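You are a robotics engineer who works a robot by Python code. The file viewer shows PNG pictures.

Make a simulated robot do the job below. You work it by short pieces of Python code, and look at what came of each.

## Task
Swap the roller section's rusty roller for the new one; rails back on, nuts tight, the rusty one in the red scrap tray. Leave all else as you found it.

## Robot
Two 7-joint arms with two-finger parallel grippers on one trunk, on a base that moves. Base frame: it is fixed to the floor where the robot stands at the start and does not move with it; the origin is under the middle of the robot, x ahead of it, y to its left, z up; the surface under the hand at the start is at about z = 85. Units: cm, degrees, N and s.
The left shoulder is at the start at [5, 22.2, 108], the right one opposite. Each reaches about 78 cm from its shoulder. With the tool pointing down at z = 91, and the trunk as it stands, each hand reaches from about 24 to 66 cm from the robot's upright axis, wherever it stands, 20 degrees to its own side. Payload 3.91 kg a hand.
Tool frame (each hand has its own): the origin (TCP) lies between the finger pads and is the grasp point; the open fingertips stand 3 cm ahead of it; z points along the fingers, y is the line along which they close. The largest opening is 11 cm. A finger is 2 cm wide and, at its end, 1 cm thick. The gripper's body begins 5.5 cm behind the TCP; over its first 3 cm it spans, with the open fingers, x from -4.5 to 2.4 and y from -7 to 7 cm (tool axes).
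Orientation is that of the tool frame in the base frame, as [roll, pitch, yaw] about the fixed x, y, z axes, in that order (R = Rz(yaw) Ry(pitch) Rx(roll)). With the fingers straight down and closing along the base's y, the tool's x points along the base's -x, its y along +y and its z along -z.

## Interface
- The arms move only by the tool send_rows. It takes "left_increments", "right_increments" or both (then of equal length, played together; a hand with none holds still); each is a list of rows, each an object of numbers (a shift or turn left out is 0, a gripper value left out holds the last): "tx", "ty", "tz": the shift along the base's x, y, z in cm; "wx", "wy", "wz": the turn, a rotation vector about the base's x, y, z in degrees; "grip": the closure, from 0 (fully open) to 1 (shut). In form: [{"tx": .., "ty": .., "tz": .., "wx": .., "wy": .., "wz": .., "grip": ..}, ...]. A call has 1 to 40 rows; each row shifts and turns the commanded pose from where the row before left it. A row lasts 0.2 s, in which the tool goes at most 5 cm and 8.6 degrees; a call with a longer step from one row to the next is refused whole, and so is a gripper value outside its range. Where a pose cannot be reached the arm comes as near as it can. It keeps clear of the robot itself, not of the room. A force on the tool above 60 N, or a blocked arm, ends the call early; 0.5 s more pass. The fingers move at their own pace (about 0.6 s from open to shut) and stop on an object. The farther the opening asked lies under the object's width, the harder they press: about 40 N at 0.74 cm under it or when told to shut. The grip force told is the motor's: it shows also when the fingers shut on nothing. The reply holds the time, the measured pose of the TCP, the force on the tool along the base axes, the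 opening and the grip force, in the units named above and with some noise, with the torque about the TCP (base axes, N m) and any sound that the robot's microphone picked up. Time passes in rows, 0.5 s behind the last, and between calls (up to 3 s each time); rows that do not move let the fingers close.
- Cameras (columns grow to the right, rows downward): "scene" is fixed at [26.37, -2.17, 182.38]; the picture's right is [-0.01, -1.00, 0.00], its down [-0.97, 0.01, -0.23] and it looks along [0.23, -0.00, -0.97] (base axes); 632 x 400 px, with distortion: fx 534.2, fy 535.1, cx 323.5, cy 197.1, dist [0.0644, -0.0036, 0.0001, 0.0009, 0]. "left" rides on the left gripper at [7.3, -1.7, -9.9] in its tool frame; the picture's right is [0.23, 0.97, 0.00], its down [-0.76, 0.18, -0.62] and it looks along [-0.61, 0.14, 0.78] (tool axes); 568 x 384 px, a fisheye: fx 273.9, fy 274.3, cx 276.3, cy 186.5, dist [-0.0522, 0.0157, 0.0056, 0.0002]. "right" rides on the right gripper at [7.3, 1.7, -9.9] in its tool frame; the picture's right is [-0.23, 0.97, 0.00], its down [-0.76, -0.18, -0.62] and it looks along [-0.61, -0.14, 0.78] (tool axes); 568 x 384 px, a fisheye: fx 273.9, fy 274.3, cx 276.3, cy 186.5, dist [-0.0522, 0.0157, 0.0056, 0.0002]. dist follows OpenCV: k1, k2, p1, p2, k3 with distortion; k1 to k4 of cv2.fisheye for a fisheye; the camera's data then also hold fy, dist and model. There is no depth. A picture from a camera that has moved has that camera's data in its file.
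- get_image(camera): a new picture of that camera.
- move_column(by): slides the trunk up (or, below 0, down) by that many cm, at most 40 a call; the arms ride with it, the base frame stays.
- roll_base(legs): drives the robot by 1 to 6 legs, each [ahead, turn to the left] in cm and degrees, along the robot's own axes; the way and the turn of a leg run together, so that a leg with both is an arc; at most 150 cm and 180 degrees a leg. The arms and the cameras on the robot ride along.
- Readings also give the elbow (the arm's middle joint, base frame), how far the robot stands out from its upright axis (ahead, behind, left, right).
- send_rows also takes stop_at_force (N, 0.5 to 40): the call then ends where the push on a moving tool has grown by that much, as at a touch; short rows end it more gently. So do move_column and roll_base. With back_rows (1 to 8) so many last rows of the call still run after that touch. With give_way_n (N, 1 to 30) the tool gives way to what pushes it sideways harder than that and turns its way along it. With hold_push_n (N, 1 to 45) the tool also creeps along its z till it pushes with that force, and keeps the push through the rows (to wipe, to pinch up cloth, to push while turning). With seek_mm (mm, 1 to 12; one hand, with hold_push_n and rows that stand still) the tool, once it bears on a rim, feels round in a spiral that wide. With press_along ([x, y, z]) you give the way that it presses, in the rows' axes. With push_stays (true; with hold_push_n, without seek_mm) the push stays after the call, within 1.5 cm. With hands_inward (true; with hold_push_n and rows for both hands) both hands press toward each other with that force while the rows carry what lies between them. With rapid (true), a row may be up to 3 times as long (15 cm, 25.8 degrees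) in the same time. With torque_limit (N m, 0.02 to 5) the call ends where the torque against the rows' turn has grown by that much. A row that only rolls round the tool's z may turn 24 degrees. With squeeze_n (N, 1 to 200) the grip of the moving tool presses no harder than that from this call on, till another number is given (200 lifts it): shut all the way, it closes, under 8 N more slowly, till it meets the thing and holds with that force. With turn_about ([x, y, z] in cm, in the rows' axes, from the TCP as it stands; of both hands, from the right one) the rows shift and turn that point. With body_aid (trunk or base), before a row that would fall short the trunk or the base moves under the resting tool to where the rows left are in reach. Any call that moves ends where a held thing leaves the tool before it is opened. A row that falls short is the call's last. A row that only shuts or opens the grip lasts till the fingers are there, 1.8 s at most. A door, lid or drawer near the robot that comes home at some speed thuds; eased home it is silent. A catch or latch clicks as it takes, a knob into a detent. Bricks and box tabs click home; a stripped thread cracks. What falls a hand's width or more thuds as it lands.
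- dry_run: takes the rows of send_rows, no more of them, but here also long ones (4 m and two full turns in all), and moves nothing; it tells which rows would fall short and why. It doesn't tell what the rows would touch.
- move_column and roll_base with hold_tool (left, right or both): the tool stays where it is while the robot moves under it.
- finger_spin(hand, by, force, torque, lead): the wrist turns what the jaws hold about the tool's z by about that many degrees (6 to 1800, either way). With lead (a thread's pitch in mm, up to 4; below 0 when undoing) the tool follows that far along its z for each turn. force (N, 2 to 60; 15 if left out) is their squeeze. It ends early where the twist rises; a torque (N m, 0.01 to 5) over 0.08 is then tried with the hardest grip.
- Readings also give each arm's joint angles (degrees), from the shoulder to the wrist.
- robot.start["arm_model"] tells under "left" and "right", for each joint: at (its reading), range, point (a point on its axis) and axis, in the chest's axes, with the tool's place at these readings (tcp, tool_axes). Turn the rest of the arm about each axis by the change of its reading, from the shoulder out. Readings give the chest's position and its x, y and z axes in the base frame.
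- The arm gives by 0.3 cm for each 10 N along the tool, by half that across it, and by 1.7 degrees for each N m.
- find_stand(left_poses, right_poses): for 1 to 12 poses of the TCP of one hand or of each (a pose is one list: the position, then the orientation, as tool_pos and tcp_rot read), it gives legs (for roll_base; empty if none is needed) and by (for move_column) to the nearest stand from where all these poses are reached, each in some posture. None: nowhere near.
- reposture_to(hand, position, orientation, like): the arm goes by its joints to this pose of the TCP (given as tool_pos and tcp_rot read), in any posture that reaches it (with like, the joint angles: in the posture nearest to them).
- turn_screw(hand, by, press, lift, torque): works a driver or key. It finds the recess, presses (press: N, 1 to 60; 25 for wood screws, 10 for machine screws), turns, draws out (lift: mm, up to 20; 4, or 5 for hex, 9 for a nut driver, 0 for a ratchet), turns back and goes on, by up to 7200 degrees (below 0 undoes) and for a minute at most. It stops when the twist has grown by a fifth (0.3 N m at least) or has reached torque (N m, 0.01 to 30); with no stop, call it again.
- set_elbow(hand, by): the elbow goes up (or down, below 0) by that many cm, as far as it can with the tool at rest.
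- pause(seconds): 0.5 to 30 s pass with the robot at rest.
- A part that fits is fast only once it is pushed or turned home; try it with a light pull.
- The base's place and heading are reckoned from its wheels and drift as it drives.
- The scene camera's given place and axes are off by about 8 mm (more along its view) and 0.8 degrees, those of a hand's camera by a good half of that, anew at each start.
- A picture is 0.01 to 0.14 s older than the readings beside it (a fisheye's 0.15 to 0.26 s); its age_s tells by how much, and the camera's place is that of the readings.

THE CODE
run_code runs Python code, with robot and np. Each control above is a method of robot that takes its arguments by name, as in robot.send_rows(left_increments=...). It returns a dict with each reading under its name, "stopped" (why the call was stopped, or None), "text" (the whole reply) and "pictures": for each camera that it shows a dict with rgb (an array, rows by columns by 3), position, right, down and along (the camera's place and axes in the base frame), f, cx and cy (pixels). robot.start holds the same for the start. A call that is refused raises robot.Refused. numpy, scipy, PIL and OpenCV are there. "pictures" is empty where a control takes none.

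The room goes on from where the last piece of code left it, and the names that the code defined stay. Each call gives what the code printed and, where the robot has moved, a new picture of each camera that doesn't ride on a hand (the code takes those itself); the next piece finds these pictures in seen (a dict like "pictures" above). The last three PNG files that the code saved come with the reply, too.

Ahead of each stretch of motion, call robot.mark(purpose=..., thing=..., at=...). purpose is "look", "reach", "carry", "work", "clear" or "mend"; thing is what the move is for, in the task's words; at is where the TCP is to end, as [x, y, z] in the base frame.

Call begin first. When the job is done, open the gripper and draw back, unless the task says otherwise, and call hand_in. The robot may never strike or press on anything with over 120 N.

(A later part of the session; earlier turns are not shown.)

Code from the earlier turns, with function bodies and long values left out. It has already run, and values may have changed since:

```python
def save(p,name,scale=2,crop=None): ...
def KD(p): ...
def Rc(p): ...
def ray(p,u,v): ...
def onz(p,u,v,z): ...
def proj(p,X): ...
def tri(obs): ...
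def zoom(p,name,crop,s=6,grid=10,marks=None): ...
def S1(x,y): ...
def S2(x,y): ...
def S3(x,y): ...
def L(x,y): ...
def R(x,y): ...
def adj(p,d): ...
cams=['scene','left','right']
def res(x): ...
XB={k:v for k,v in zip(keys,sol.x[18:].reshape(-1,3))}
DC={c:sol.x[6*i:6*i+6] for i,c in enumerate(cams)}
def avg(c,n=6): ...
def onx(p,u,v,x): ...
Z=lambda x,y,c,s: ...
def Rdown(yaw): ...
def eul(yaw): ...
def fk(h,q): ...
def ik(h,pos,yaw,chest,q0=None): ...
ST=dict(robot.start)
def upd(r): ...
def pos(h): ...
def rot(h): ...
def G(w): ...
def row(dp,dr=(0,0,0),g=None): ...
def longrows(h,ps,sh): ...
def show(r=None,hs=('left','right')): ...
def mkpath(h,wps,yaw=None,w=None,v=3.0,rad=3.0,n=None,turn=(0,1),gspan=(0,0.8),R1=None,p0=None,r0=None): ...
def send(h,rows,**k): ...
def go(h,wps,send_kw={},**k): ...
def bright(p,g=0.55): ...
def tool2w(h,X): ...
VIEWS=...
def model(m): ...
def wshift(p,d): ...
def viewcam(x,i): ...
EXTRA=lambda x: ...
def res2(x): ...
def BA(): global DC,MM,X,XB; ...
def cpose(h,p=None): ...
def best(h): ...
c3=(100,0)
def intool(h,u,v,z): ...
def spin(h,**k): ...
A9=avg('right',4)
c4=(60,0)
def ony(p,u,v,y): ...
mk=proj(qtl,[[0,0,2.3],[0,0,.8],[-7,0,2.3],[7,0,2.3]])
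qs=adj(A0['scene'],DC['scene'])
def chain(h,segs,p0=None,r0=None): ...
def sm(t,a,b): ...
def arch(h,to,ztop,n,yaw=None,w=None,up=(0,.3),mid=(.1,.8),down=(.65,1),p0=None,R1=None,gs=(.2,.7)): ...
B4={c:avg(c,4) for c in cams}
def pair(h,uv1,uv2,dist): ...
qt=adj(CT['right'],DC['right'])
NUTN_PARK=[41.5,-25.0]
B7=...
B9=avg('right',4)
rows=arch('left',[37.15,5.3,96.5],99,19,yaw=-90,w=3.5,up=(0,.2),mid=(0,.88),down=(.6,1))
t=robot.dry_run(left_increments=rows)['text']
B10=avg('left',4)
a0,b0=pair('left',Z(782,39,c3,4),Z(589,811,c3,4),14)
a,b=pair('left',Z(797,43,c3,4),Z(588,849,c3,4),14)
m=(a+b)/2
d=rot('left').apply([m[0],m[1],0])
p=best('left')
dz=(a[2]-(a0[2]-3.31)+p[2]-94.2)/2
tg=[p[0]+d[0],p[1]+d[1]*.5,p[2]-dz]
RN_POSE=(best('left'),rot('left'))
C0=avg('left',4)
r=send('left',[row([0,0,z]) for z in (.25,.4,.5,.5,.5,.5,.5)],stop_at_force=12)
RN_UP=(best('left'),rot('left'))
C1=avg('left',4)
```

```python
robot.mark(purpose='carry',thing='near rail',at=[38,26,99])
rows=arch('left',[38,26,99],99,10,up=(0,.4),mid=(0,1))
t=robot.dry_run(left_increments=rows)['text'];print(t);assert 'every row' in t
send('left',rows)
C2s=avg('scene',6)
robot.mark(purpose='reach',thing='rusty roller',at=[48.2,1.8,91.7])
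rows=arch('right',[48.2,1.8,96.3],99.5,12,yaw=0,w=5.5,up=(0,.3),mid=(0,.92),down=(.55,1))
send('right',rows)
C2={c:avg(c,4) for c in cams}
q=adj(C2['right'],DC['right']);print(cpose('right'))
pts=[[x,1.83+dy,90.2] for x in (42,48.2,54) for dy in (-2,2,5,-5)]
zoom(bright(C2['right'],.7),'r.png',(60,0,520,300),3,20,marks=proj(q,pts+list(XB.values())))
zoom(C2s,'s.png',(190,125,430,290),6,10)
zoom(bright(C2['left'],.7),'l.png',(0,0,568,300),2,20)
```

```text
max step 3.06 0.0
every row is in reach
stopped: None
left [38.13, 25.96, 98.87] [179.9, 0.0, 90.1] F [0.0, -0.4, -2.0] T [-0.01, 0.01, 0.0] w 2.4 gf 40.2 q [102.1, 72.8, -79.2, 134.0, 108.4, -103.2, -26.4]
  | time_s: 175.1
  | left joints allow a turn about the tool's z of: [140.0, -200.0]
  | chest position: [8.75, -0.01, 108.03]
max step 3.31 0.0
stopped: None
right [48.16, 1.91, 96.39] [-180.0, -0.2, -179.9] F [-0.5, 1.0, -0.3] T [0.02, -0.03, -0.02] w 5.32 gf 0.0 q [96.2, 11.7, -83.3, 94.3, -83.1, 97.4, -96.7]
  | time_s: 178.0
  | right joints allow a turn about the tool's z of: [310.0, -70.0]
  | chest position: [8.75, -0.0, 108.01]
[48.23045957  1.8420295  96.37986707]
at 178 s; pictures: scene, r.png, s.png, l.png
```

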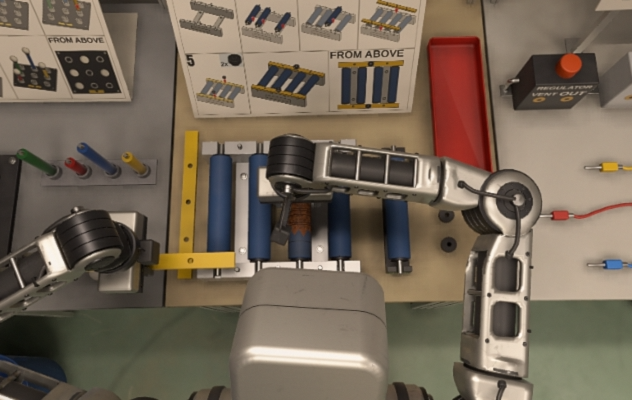

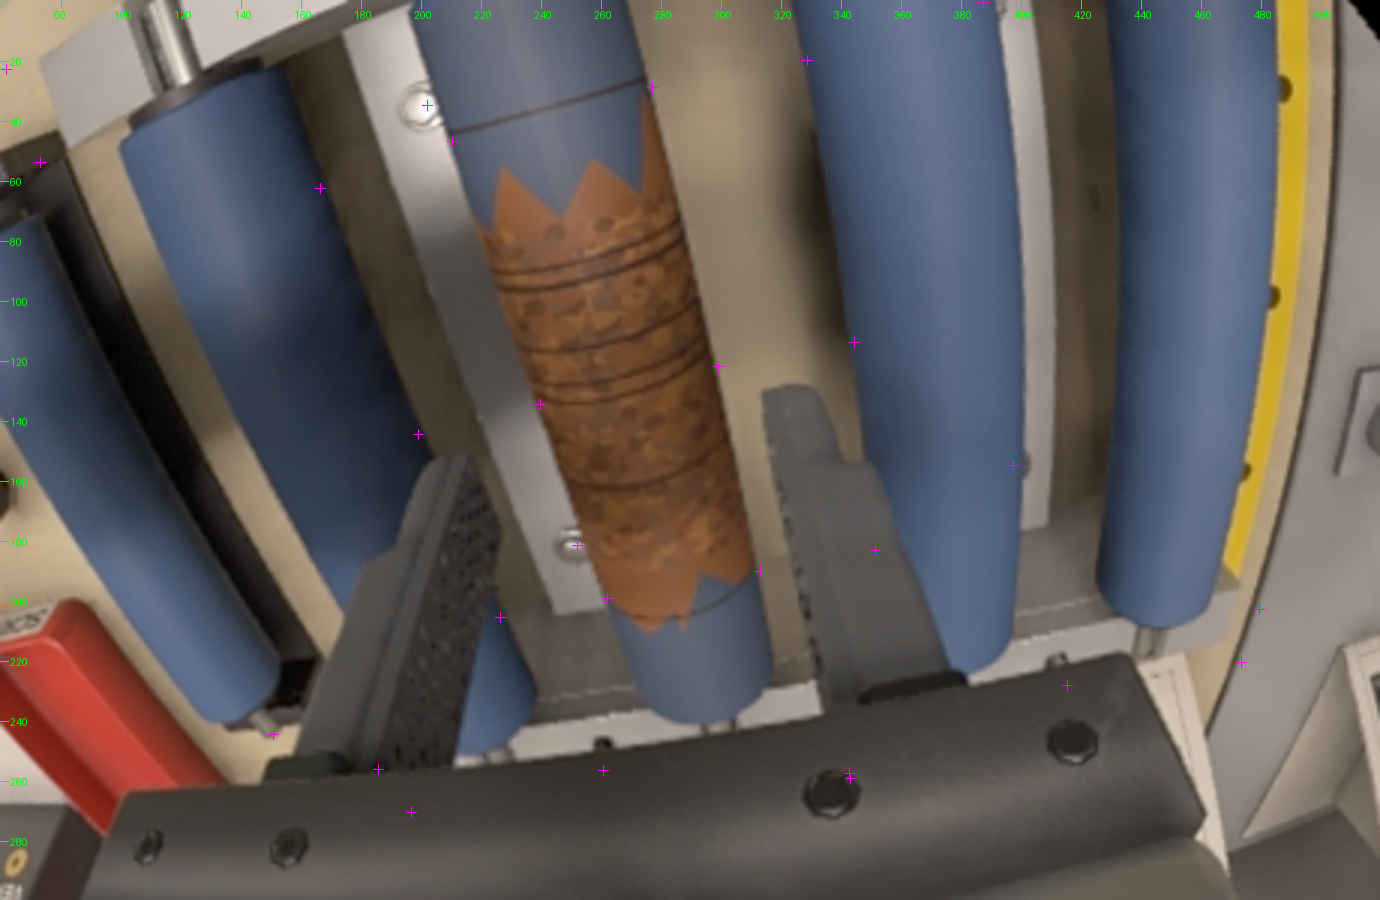

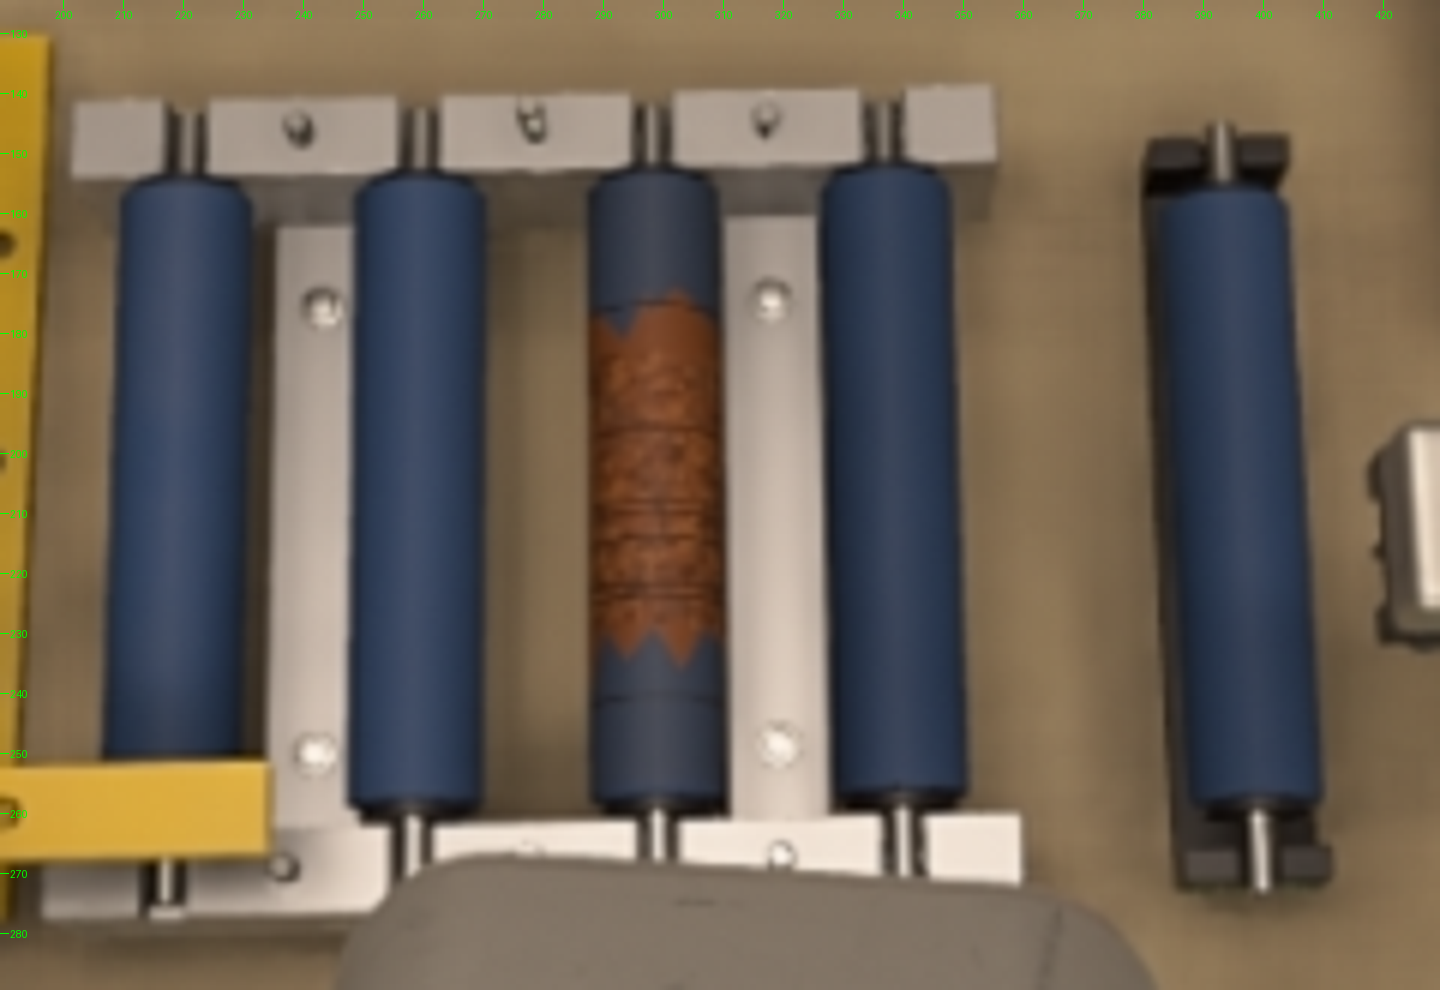

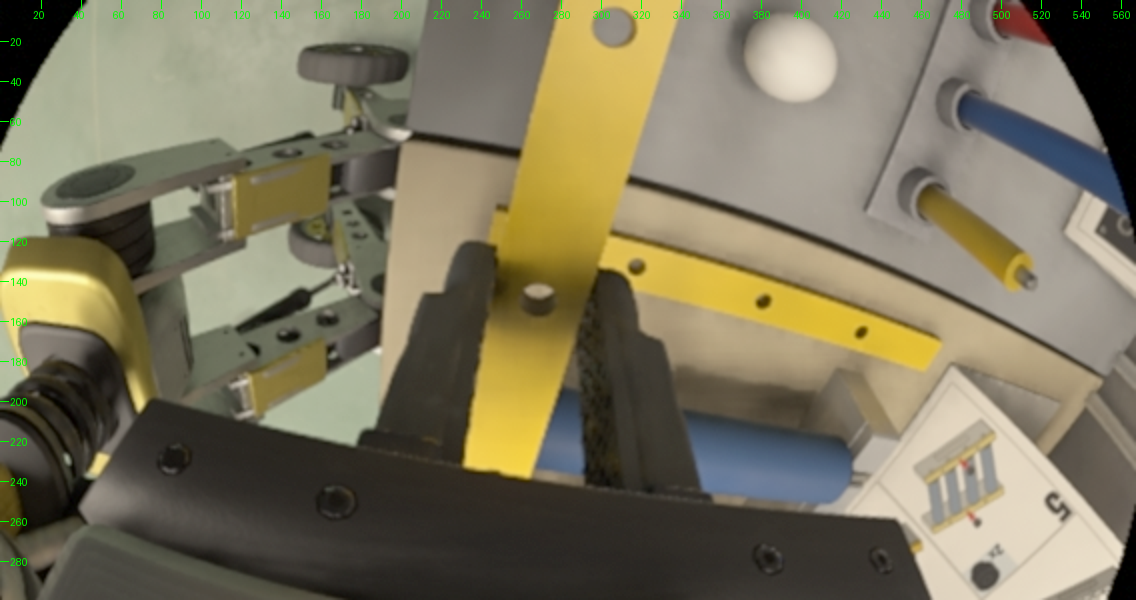

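```python
q9=adj(A9,DC['right'])
print('rim corner',tri([(qs,*S3(421,946)),(q9,*Z(684,543,c4,3)),(adj(B9,DC['right']),*Z(662,617,c4,3)),(adj(C2['right'],DC['right']),*Z(52,643,c4,3))]))
print([onz(qs,*S3(x,y),88.3).round(1) for x,y in [(355,103),(660,97),(738,950),(412,958)]])
p=best('right')
go('right',[[48.2,1.8,94],[48.2,1.8,91.65]],p0=p,yaw=0,v=1.6,rad=.5)
send('right',[row([0,0,0],g=1),row([0,0,0])],squeeze_n=200)
RO_POSE=(best('right'),rot('right'));C3=avg('right',4);print(RO_POSE[0])
robot.mark(purpose='carry',thing='rusty roller',at=[67.7,-28.6,88.8])
r=send('right',[row([0,0,z]) for z in (.3,.5,.5,.5)],stop_at_force=15)
RO_UP=(best('right'),rot('right'));C4=avg('right',4);print(RO_UP[0])
zoom(bright(C3,.7),'r0.png',(60,0,520,300),2,20)
zoom(bright(C4,.7),'r.png',(60,0,520,300),2,20)
```

```text
rim corner (array([ 53.55, -23.81,  87.96]), [0.1, 0.15, 0.18, 0.14])
[array([ 81.8, -23.6,  88.3]), array([ 81.7, -33.3,  88.3]), array([ 53.2, -33.3,  88.3]), array([ 53.2, -23.5,  88.3])]
stopped: None
right [48.1, 1.75, 91.64] [-180.0, 0.1, 179.9] F [-0.4, -0.1, -0.6] T [-0.02, -0.01, 0.01] w 5.32 gf 0.0 q [91.7, 12.7, -87.1, 96.6, -88.2, 93.0, -95.7]
  | time_s: 179.5
  | right joints allow a turn about the tool's z of: [270.0, -70.0]
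  | chest position: [8.75, -0.01, 108.01]
stopped: None
right [48.15, 1.87, 91.68] [179.8, 0.2, 179.9] F [0.0, 2.3, 0.3] T [0.03, -0.07, 0.0] w 3.96 gf 40.3 q [91.7, 12.6, -87.0, 96.5, -88.2, 92.9, -95.7]
  | time_s: 180.2
  | right joints allow a turn about the tool's z of: [270.0, -70.0]
  | chest position: [8.75, 0.02, 108.01]
[48.12191944  1.80627099 91.69534097]
stopped: None
right [48.28, 1.83, 93.34] [179.8, 0.2, 179.8] F [-0.1, 0.2, -3.3] T [0.03, -0.01, 0.04] w 3.96 gf 40.3 q [93.4, 12.5, -85.5, 96.0, -86.3, 94.7, -96.0]
  | time_s: 181.5
  | right joints allow a turn about the tool's z of: [270.0, -70.0]
  | chest position: [8.77, -0.01, 108.01]
[48.28065284  1.75870943 93.4353534 ]
at 182 s; pictures: scene, r0.png, r.png
```

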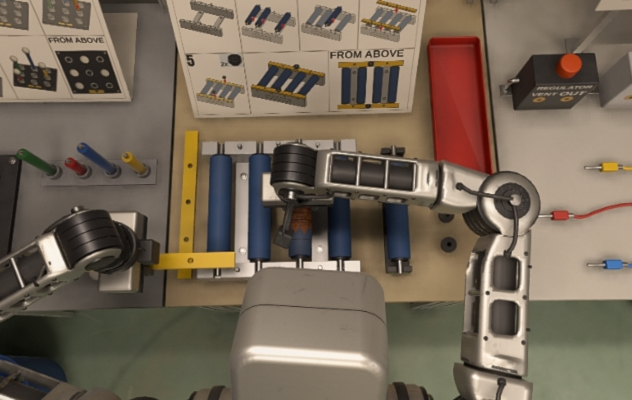

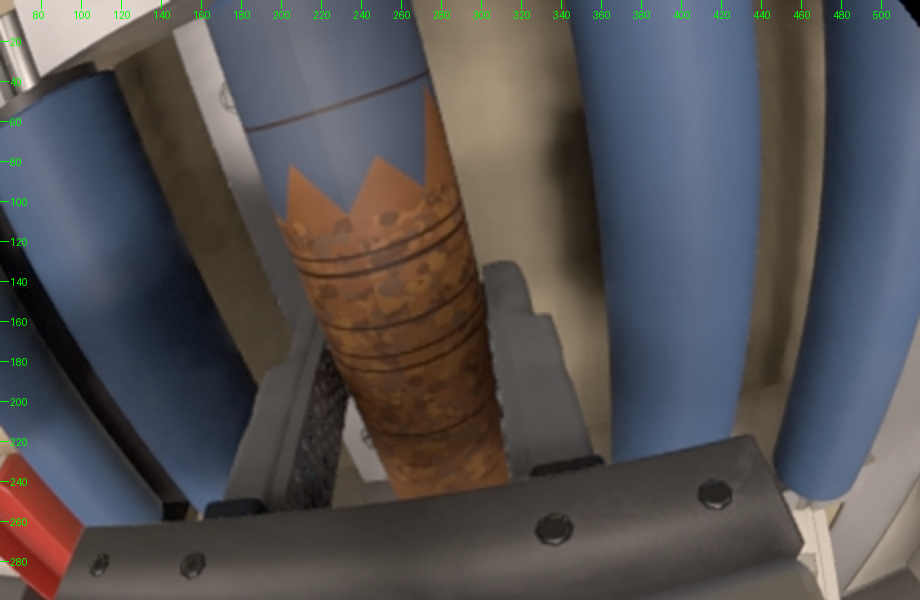

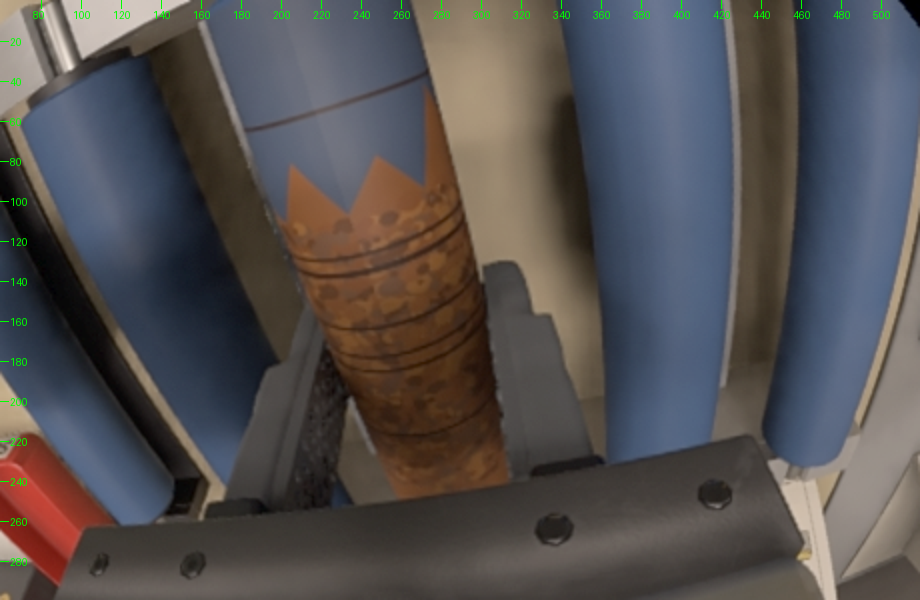

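```python
p=best('right')
rows=mkpath('right',[[p[0],p[1],99.5],[52.5,-28.6,98.5],[67.6,-28.6,96],[67.6,-28.6,89.6]],p0=p,yaw=0,v=3.8,rad=[2.5,8,3.5])
PP=p+np.cumsum([[r_['tx'],r_['ty'],r_['tz']] for r_ in rows],0);print(PP.round(1))
t=robot.dry_run(right_increments=rows)['text'];print(t);assert 'every row' in t
assert all((x+12<67 or y<-23.5) for x,y,z in PP)
r=send('right',rows)
if r['stopped'] is None:
    r=send('right',[row([0,0,-.15])]*10,stop_at_force=4)
C5={c:avg(c,4) for c in cams}
zoom(bright(C5['right'],.7),'r.png',(0,0,568,300),2,20)
zoom(C5['scene'],'s.png',(270,125,430,290),7,10)
```

```text
[[ 48.3   1.8  93.9]
 [ 48.3   1.8  95. ]
 [ 48.3   1.8  96.7]
 [ 48.4   0.9  98.8]
 [ 48.8  -1.9  99.4]
 [ 49.3  -5.4  99.3]
 [ 49.8  -9.   99.1]
 [ 50.3 -12.6  99. ]
 [ 50.8 -16.2  98.9]
 [ 51.3 -19.9  98.8]
 [ 52.1 -23.4  98.6]
 [ 54.  -26.5  98.3]
 [ 57.1 -28.2  97.7]
 [ 60.7 -28.6  97.1]
 [ 64.2 -28.6  96.6]
 [ 66.6 -28.6  95. ]
 [ 67.4 -28.6  92.9]
 [ 67.6 -28.6  91.2]
 [ 67.6 -28.6  90.1]
 [ 67.6 -28.6  89.6]]
every row is in reach
stopped: None
right [67.67, -28.7, 89.45] [179.8, 0.2, 179.9] F [0.2, -0.3, -4.2] T [-0.01, -0.03, 0.0] w 3.96 gf 39.8 q [88.1, 33.1, -84.5, 53.0, -93.8, 92.3, -160.0]
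  | time_s: 185.9
  | right joints allow a turn about the tool's z of: [330.0, -10.0]
  | chest position: [8.79, -0.03, 108.03]
stopped: stopped in row 9 (right hand): the force on the tool changed by as much as was asked; the commanded pose now lies on the row's line, as far along as the tool got
right [67.49, -28.64, 88.58] [179.8, 0.2, 179.9] F [-0.9, -0.2, -2.8] T [0.01, -0.07, -0.01] w 3.96 gf 40.1 q [87.2, 33.1, -84.7, 53.1, -94.0, 91.4, -159.9]
  | time_s: 188.3
  | right joints allow a turn about the tool's z of: [330.0, -10.0]
  | chest position: [8.76, -0.01, 108.02]
  | stopped in row 9 (right hand): the force on the tool changed by as much as was asked; the commanded pose now lies on the row's line, as far along as the tool got
at 188 s; pictures: scene, r.png, s.png
```

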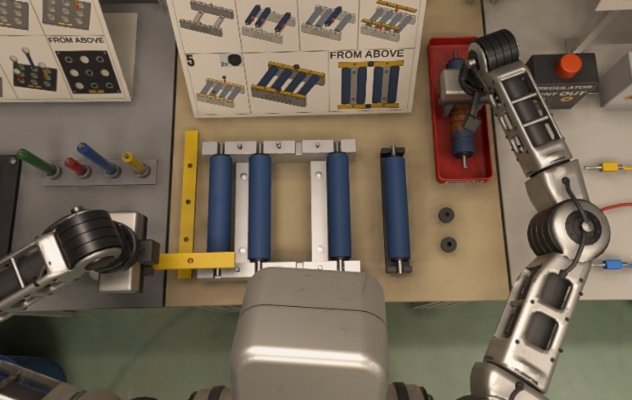

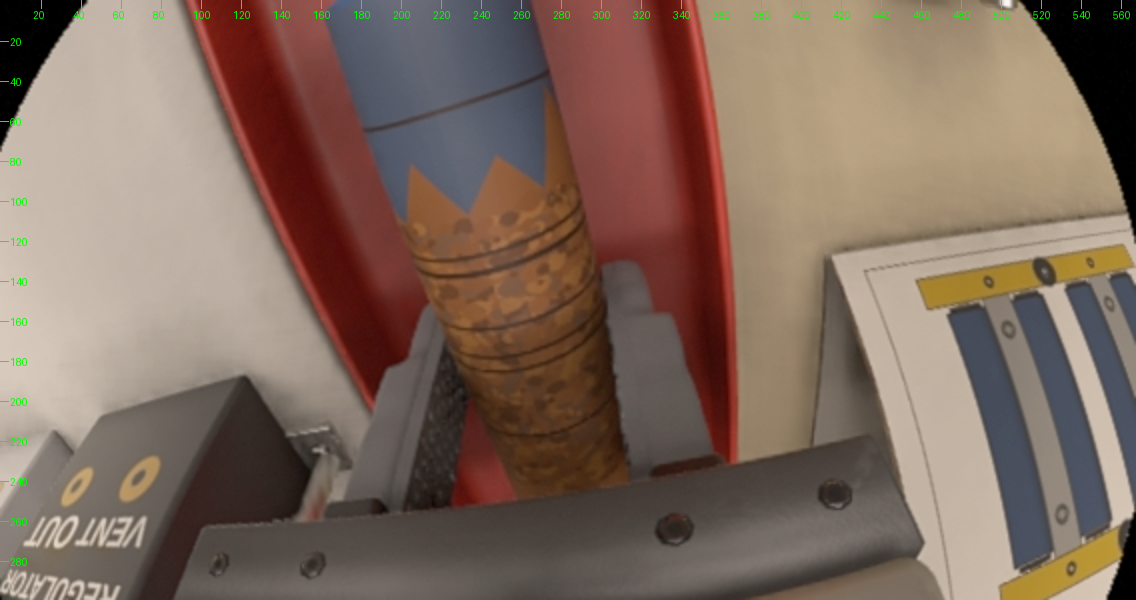

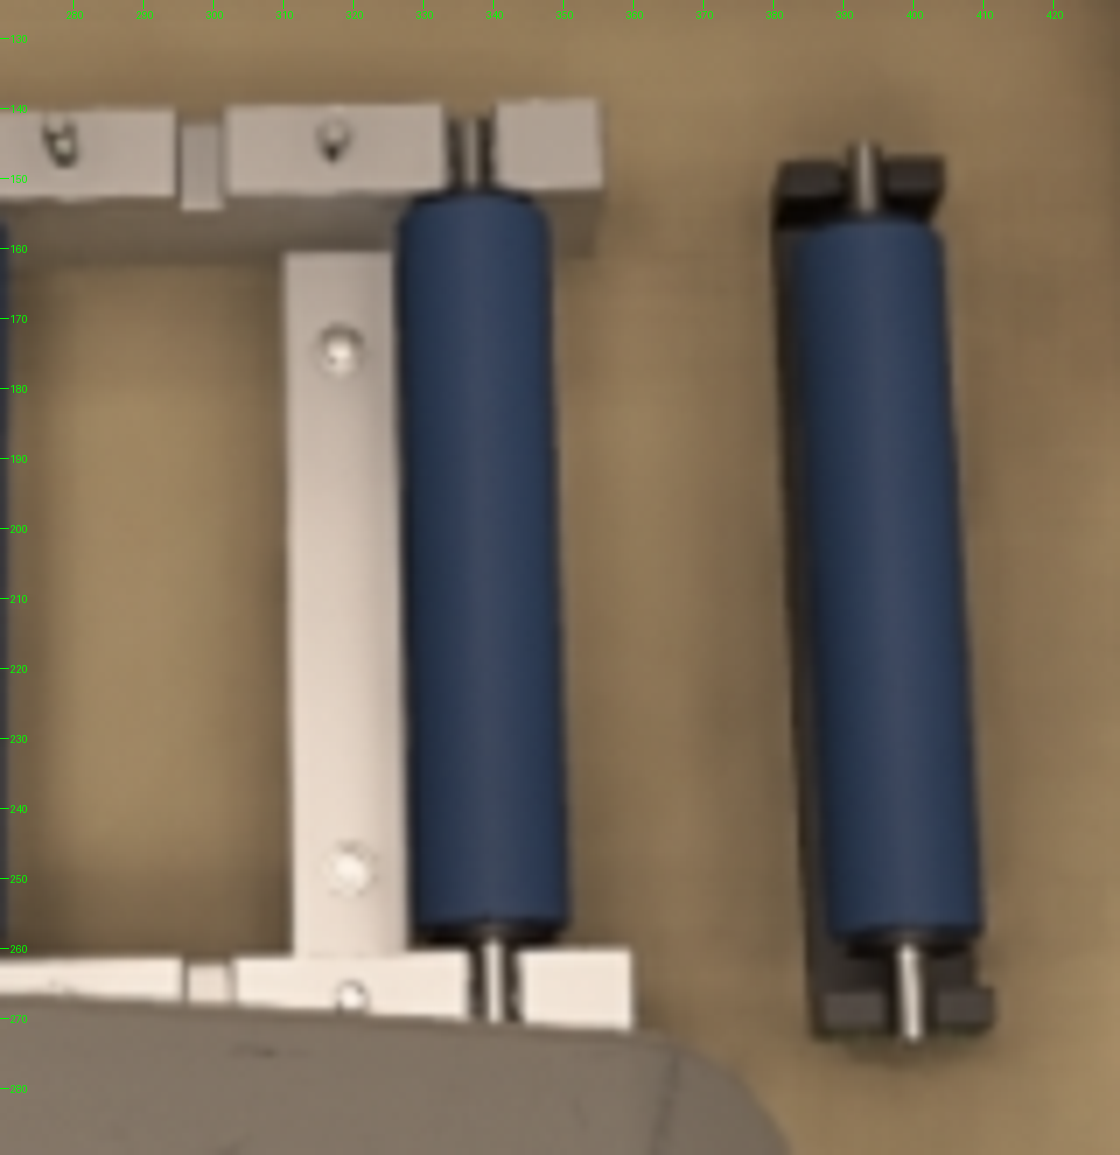

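```python
VIEWS.append(('right',B9,dict(axN=Z(833,36,c4,3),N_Rn=Z(1169,15,c4,3),N_Rf=Z(1175,119,c4,3)),0))
VIEWS.append(('right',B4['right'],dict(pinNR=Z(268,523,c3,4),pinNL=Z(1096,538,c3,4),nutNt=Z(676,569,c3,4),N_Ln=Z(1425,516,c3,4),N_Lf=Z(1389,624,c3,4)),0))
s=BA()
cs=(190,125)
print('rusty caps',onz(qs,*Z(653,166,cs,6),90.6),onz(qs,*Z(658,808,cs,6),90.6),'far axle end',onz(qs,*Z(653,103,cs,6),90.5))
print('new',onz(qs,*Z(1222,182,cs,6),88.1),onz(qs,*Z(1258,810,cs,6),88.1),'far axle end',onz(qs,*Z(1220,122,cs,6),88.0))
robot.mark(purpose='clear',thing='rusty roller',at=[67.5,-28.6,95])
send('right',[row([0,0,0],g=G(5.3))])
robot.mark(purpose='reach',thing='new roller',at=[48.25,-15.8,89.15])
p=best('right')
rows=mkpath('right',[[p[0],p[1],96.5],[48.25,-15.8,97.5],[48.25,-15.8,94.0]],p0=p,yaw=0,v=3.5,rad=[2.5,4])
r=send('right',rows)
C6={c:avg(c,4) for c in cams}
q=adj(C6['right'],DC['right']);print(cpose('right'))
pts=[[x,MM[13]+dy,87.7] for x in (42,48.2,54) for dy in (-2,2)]
zoom(bright(C6['right'],.7),'r.png',(60,0,520,300),3,20,marks=proj(q,pts+[XB['axN'],XB['axF']]))
```

```text
cost 88.1296636284476 311
[[-0.05 -0.36  0.54  0.52  0.14  0.49]
 [ 0.25  0.09  0.54 -0.08  0.5  -0.25]
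 [ 0.53 -0.38 -0.27 -0.07 -0.17  0.13]]
[('cx', 48.23, 0.05), ('cy', 5.33, 0.04), ('yw', 0.09, 0.1), ('a', 10.96, 0.03), ('hw', 1.21, 0.01), ('hl', 13.95, 0.03), ('po', 6.99, 0.02), ('zt', 91.69, 0.11), ('zs', 93.13, 0.12), ('zn', 93.34, 0.11), ('sx', 6.99, 0.02), ('sz', 85.96, 0.13), ('nx', 48.35, 0.07), ('ny', -15.74, 0.06), ('nyaw', -0.04, 0.15), ('nl', 11.81, 0.04), ('nz', 87.63, 0.13), ('fw', 0.93, 0.01), ('fz', 2.99, 0.08), ('dx', 0.12, 0.07), ('dy', -0.02, 0.07), ('dyaw', 0.08, 0.08)]
{'nutFt': [59.19, 5.35, 93.34], 'nutNt': [37.27, 5.31, 93.34]}
rusty caps [58.07885518  1.78234863 90.6       ] [38.81250712  1.80309997 90.6       ] far axle end [60.11004813  1.76879425 90.5       ]
new [ 58.05573504 -15.60781806  88.1       ] [ 38.74665154 -15.65725905  88.1       ] far axle end [ 60.03498651 -15.65781478  88.        ]
stopped: None
right [67.51, -28.65, 88.59] [179.8, 0.2, 179.8] F [0.4, 0.2, -0.1] T [0.02, -0.02, 0.01] w 5.33 gf 0.0 q [87.2, 33.0, -84.7, 53.0, -94.0, 91.4, -159.9]
  | time_s: 188.8
  | right joints allow a turn about the tool's z of: [330.0, -10.0]
  | chest position: [8.75, -0.01, 108.03]
stopped: None
right [48.28, -15.68, 93.98] [-179.7, -0.3, -179.7] F [0.5, -0.3, 0.6] T [0.0, 0.01, 0.04] w 5.33 gf 0.0 q [89.9, 44.3, -80.0, 112.9, -86.0, 99.4, -111.2]
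  | time_s: 191.9
  | right joints allow a turn about the tool's z of: [280.0, -60.0]
  | chest position: [8.75, -0.01, 108.03]
[ 48.31272853 -15.75350813  94.10908626]
at 192 s; pictures: scene, r.png
```

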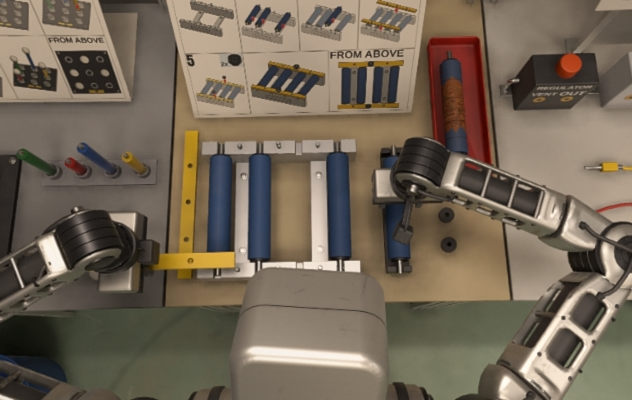

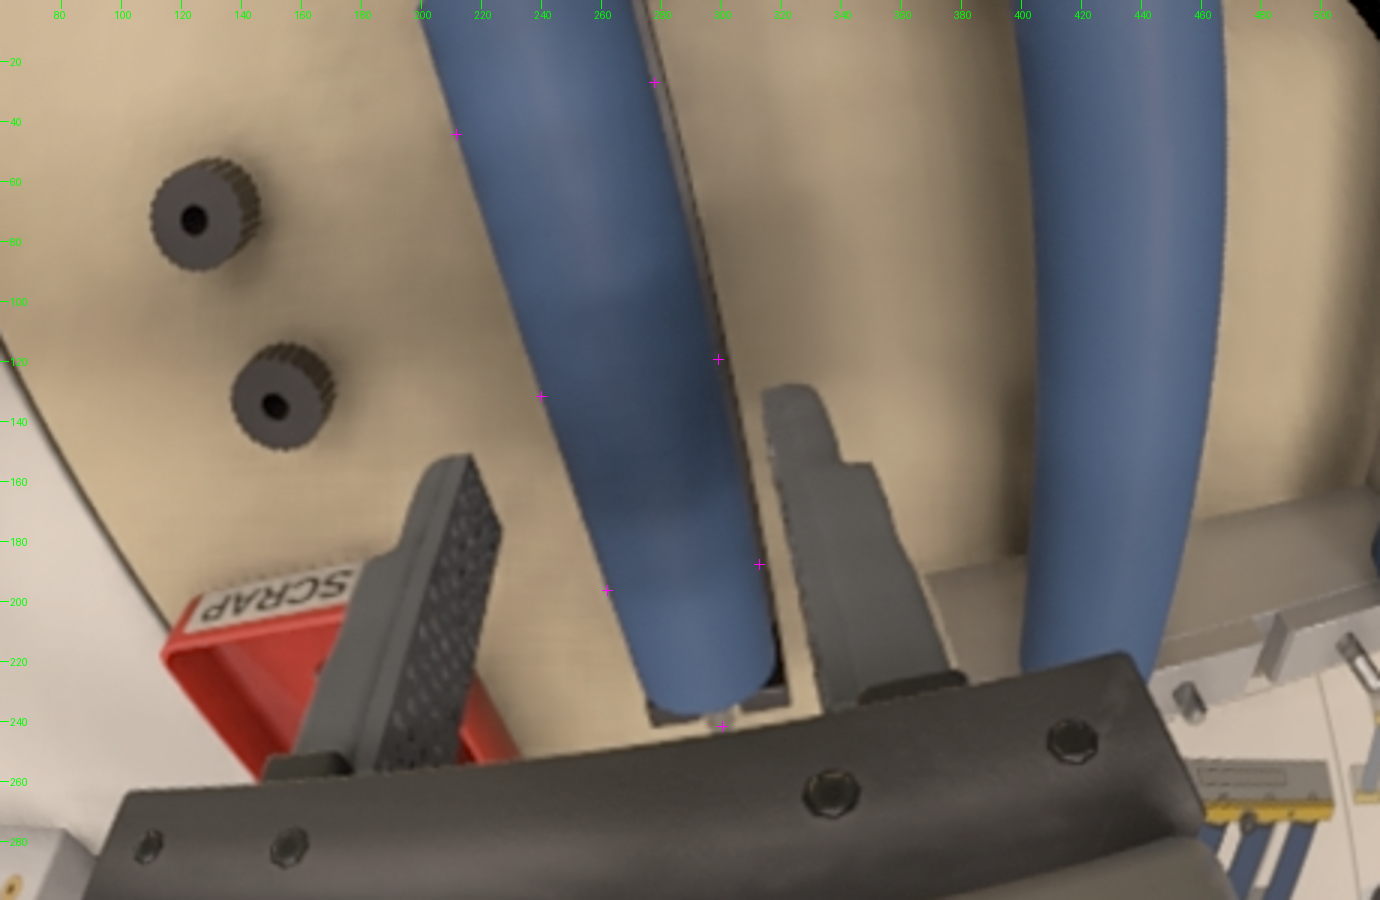

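```python
p=best('right')
go('right',[[48.25,-15.77,92],[48.25,-15.77,89.2]],p0=p,yaw=0,v=1.6,rad=.5)
send('right',[row([0,0,0],g=1),row([0,0,0])])
NEW_POSE=(best('right'),rot('right'));C7=avg('right',4);print(NEW_POSE[0])
assert 3.8<ST['right_grip_width']<4.15
robot.mark(purpose='carry',thing='new roller',at=[48.22,1.8,91.7])
p=NEW_POSE[0]
rows=mkpath('right',[[p[0],p[1],99],[48.22,1.8,99],[48.22,1.8,94.3]],p0=p,yaw=0,v=3,rad=[2.5,2.2])
print((p+np.cumsum([[r_['tx'],r_['ty'],r_['tz']] for r_ in rows],0)).round(1)[:,1:].tolist())
send('right',rows)
C8={c:avg(c,4) for c in cams};print(cpose('right'))
zoom(bright(C8['right'],.7),'r.png',(60,0,520,300),2,20)
zoom(C8['scene'],'s.png',(250,115,370,290),7,10)
zoom(bright(C7,.7),'r0.png',(60,0,520,300),2,20)
```

```text
stopped: None
right [48.24, -15.68, 89.21] [-179.9, 0.2, 179.7] F [-0.1, 0.5, -0.2] T [0.0, -0.03, -0.01] w 5.33 gf 0.1 q [85.8, 45.2, -84.6, 114.4, -91.9, 93.5, -110.6]
  | time_s: 193.4
  | right joints allow a turn about the tool's z of: [280.0, -60.0]
  | chest position: [8.75, -0.01, 108.04]
stopped: None
right [48.25, -15.63, 89.19] [179.6, 0.2, 179.8] F [0.1, 2.4, 0.2] T [0.02, 0.01, 0.01] w 3.91 gf 39.6 q [85.6, 45.5, -84.4, 114.5, -91.8, 93.1, -110.9]
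  | time_s: 194.1
  | right joints allow a turn about the tool's z of: [280.0, -60.0]
  | chest position: [8.75, 0.01, 108.04]
[ 48.22573385 -15.67898764  89.21855428]
[[-15.7, 89.7], [-15.7, 90.9], [-15.7, 92.8], [-15.7, 95.4], [-15.1, 98.1], [-12.3, 99.0], [-9.4, 99.0], [-6.5, 99.0], [-3.6, 99.0], [-0.7, 99.0], [1.4, 97.8], [1.8, 96.0], [1.8, 94.8], [1.8, 94.3]]
stopped: None
right [48.31, 1.79, 94.15] [-179.7, 0.0, -179.9] F [0.0, 0.3, -4.6] T [0.01, -0.02, -0.01] w 3.91 gf 40.5 q [95.9, 12.4, -87.1, 95.5, -84.0, 93.9, -96.7]
  | time_s: 197.3
  | right joints allow a turn about the tool's z of: [270.0, -70.0]
  | chest position: [8.77, -0.01, 108.05]
[48.27329203  1.69413411 94.1605915 ]
at 197 s; pictures: scene, r.png, s.png, r0.png
```

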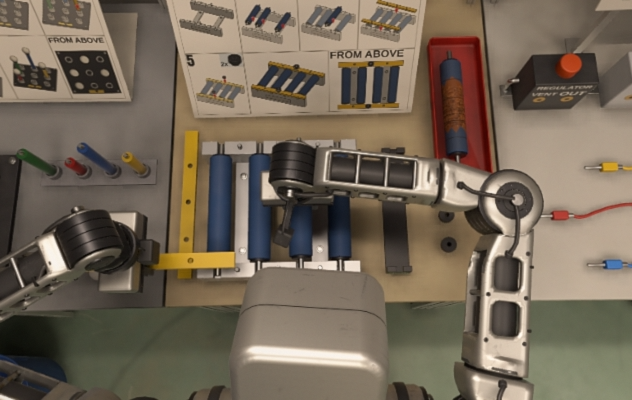

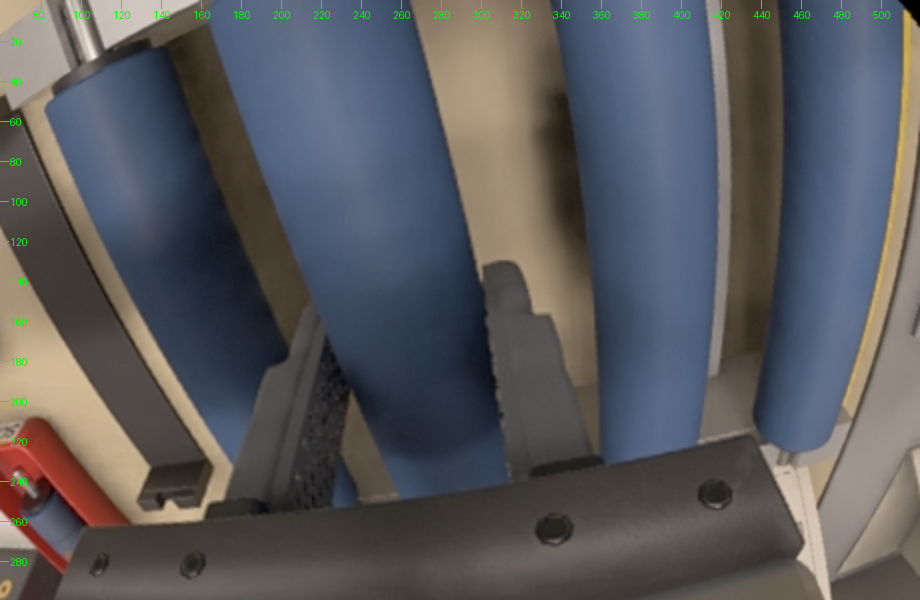

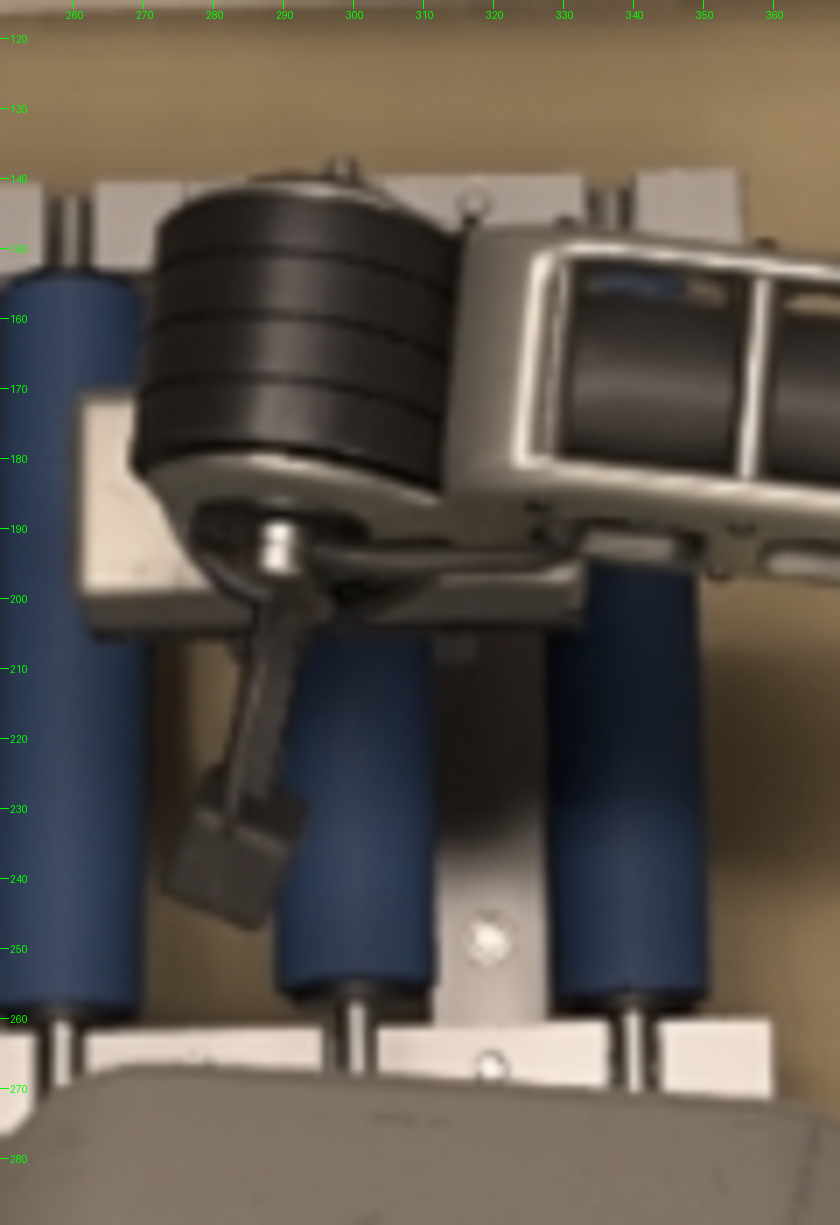

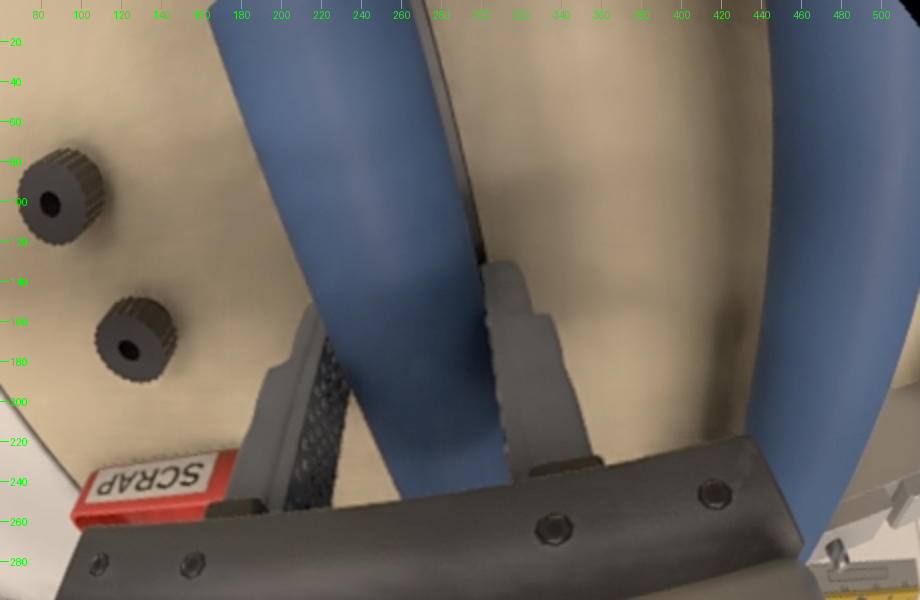

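```python
c8=(250,115)
n1=onz(qs,*Z(357,1001,c8,7),93.1);f1=onz(qs,*Z(342,157,c8,7),93.0);print(n1,f1)
print('slots',onz(qs,*Z(209,980,(270,125),7),90.5),onz(qs,*Z(201,150,(270,125),7),90.5))
def edges(p,v0,v1,u0,u1):
    im=p['rgb'][v0:v1,u0:u1].astype(float).mean(0);s=im[:,2]/(im[:,0]+8);return im.sum(1).round(0).astype(int)
print(edges(C2s,248,254,284,316));print(edges(C8['scene'],248,254,284,316))
print([onz(qs,u,251,90.25).round(2) for u in (287.7,310.7)],[onz(qs,u,251,92.75).round(2) for u in (288.6,311.8)])
```

```text
[38.75751499  1.47113404 93.1       ] [60.08314753  1.65032234 93.        ]
slots [37.91455963  1.78251684 90.5       ] [59.29764833  1.79758513 90.5       ]
[249 248 251 230 145 121 138 152 164 177 190 203 215 223 229 236 232 224
 217 206 197 186 173 161 147 130 120 264 522 558 554 556]
[246 241 241 244 226 145 119 136 149 159 166 173 180 185 188 193 197 196
 193 190 186 182 178 174 169 158 138 137 300 510 513 504]
[array([40.31,  3.78, 90.25]), array([40.23, -0.18, 90.25])] [array([39.94,  3.47, 92.75]), array([39.86, -0.42, 92.75])]
at 197 s; pictures: none, as the robot has not moved
```

```python
rows=[row([0,.11,-.2],[0,0,-.2]),row([0,.09,-.3],[0,0,-.2])]+[row([0,0,-.3])]*4+[row([0,0,-.15])]*9
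r=send('right',rows,stop_at_force=6)
C9={c:avg(c,4) for c in cams};print(best('right'))
zoom(bright(C9['right'],.7),'r.png',(60,0,520,300),2,20)
zoom(C9['scene'],'s.png',(250,115,370,290),7,10)
```

```text
stopped: stopped in row 14 (right hand): the force on the tool changed by as much as was asked; the commanded pose now lies on the row's line, as far along as the tool got
right [48.28, 1.98, 91.66] [-179.7, 0.2, 179.7] F [-1.3, 0.1, -2.5] T [-0.02, -0.08, 0.01] w 3.91 gf 40.1 q [93.7, 12.1, -88.9, 95.9, -86.5, 91.8, -95.7]
  | time_s: 200.7
  | right joints allow a turn about the tool's z of: [270.0, -70.0]
  | chest position: [8.76, -0.01, 108.04]
  | stopped in row 14 (right hand): the force on the tool changed by as much as was asked; the commanded pose now lies on the row's line, as far along as the tool got
[48.21138141  1.97443945 91.76689557]
at 201 s; pictures: scene, r.png, s.png
```

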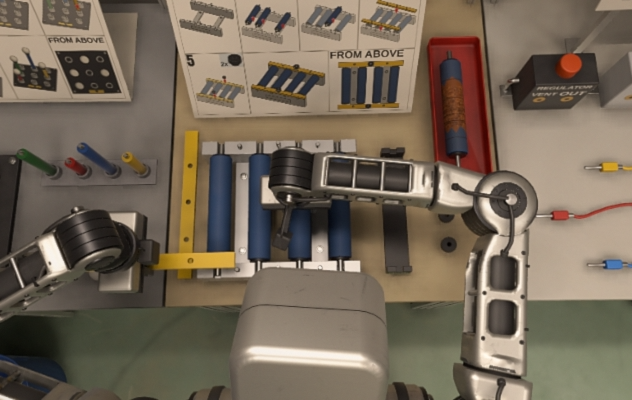

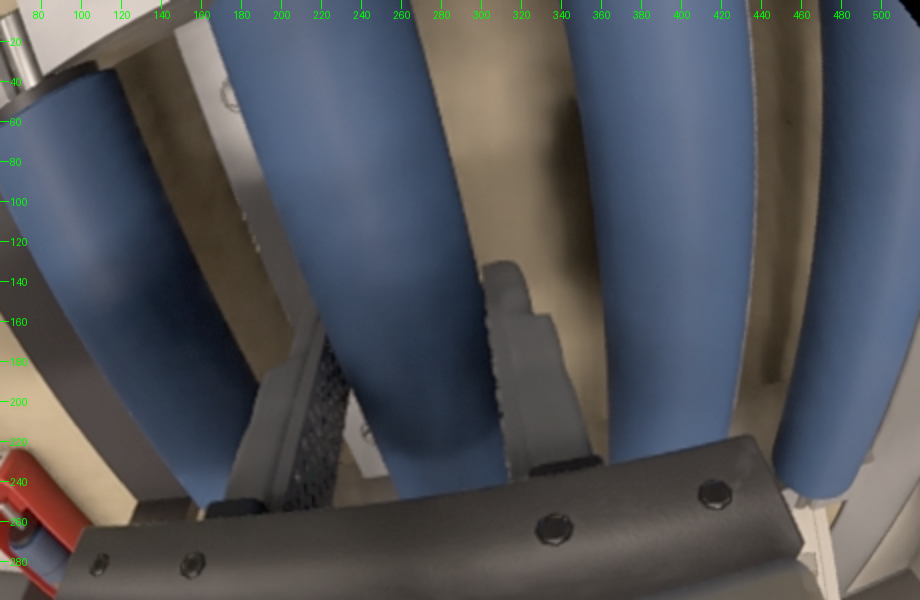

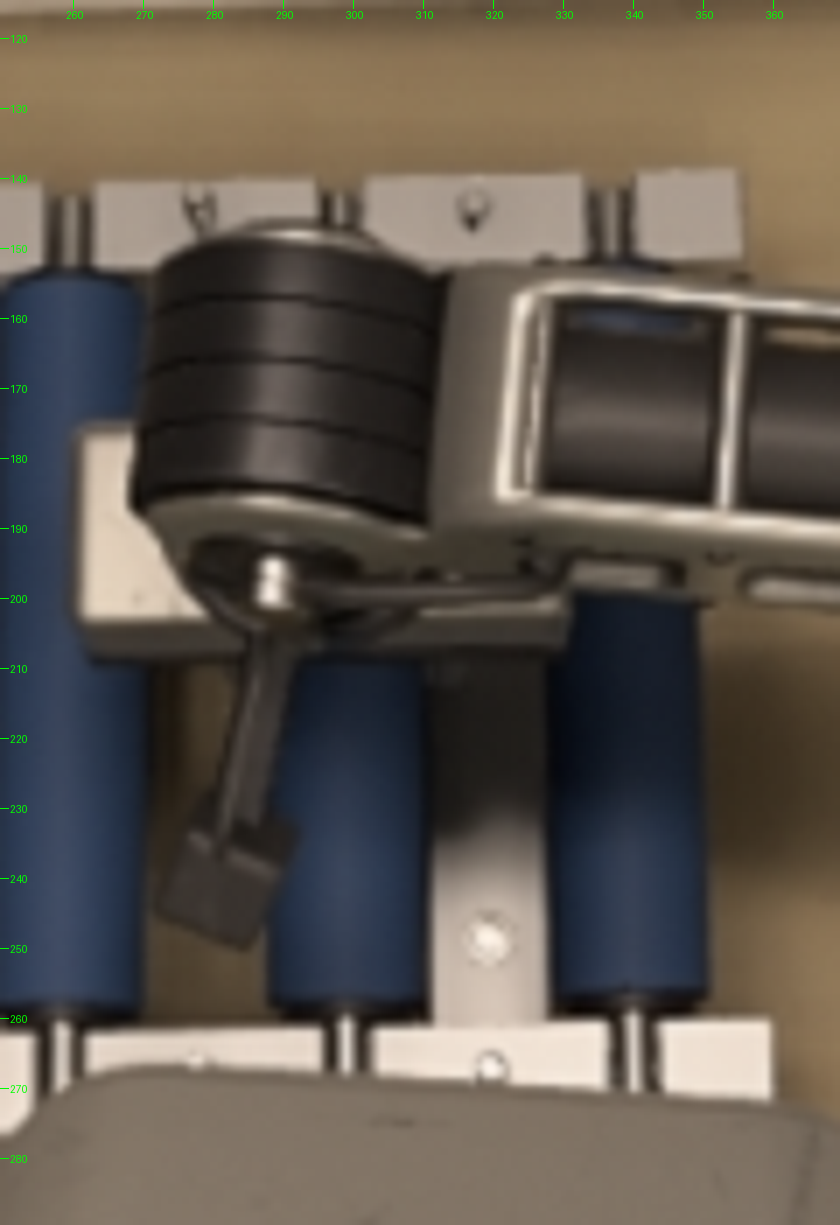

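```python
aR=lambda p:adj(p,DC['right'])
NN=tri([(aR(B9),*Z(525,278,c4,3)),(aR(C6['right']),*Z(194,219,c4,3)),(aR(C7),*Z(50,204,c4,2))]);print(NN)
NF=tri([(aR(A9),*Z(590,344,c4,3)),(aR(B7),286.5,218.1),(aR(B9),*Z(577,441,c4,3)),(aR(C6['right']),*Z(275,406,c4,3)),(aR(C7),*Z(129,350,c4,2))]);print(NF)
robot.mark(purpose='clear',thing='new roller',at=[48.2,1.9,98])
send('right',[row([0,0,0],g=G(5.3))])
robot.mark(purpose='reach',thing='near nut',at=[float(NN[0][0]),float(NN[0][1]),88.5])
p=best('right');x,y=NN[0][:2]
go('right',[[p[0],p[1],98.5],[x,y,98],[x,y,92]],p0=p,yaw=0,v=3.8,rad=[2,4],w=4.2,gspan=(.3,.8))
D0={c:avg(c,4) for c in cams}
zoom(D0['scene'],'s.png',(190,125,430,290),5,10)
robot.mark(purpose='carry',thing='near rail',at=[37.05,5.3,94.17])
rows=arch('left',[37.03,5.3,97.2],99,11,R1=RN_POSE[1],up=(0,.3),mid=(0,.92),down=(.55,1))
send('left',rows)
D1={c:avg(c,4) for c in cams};print(best('left'),RN_UP[0])
zoom(bright(D1['left'],.7),'l.png',(100,0,480,280),3,20,marks=mk)
zoom(bright(C1,.7),'l0.png',(100,0,480,280),3,20,marks=mk)
```

```text
(array([ 41.69, -24.96,  86.56]), [0.13, 0.09, 0.05])
(array([ 47.19, -25.05,  86.39]), [0.05, 0.1, 0.2, 0.07, 0.06])
stopped: None
right [48.3, 1.99, 91.69] [-179.7, 0.2, 179.7] F [-0.8, -0.6, -0.2] T [-0.03, -0.01, 0.02] w 5.3 gf 0.0 q [93.7, 12.0, -88.9, 95.9, -86.5, 91.7, -95.8]
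  | time_s: 201.2
  | right joints allow a turn about the tool's z of: [270.0, -70.0]
  | chest position: [8.75, -0.01, 108.05]
stopped: None
right [41.6, -25.02, 91.86] [-179.9, -0.2, 179.9] F [0.8, 0.1, -0.1] T [-0.02, 0.02, 0.01] w 4.2 gf 0.1 q [89.1, 69.0, -82.5, 130.0, -85.8, 95.5, -118.6]
  | time_s: 204.3
  | right joints allow a turn about the tool's z of: [290.0, -50.0]
  | chest position: [8.75, -0.01, 108.02]
max step 3.04 0.0
stopped: None
left [37.21, 5.32, 97.08] [180.0, 0.0, 90.1] F [0.1, -0.2, -2.2] T [-0.01, -0.02, 0.01] w 2.4 gf 40.6 q [102.3, 26.6, -83.6, 126.3, 105.9, -92.9, 10.6]
  | time_s: 206.8
  | left joints allow a turn about the tool's z of: [180.0, -210.0]
  | chest position: [8.75, -0.01, 108.01]
[37.13291626  5.26887679 97.09932516] [36.9535429  5.3239922 97.4147397]
at 207 s; pictures: scene, s.png, l.png, l0.png
```

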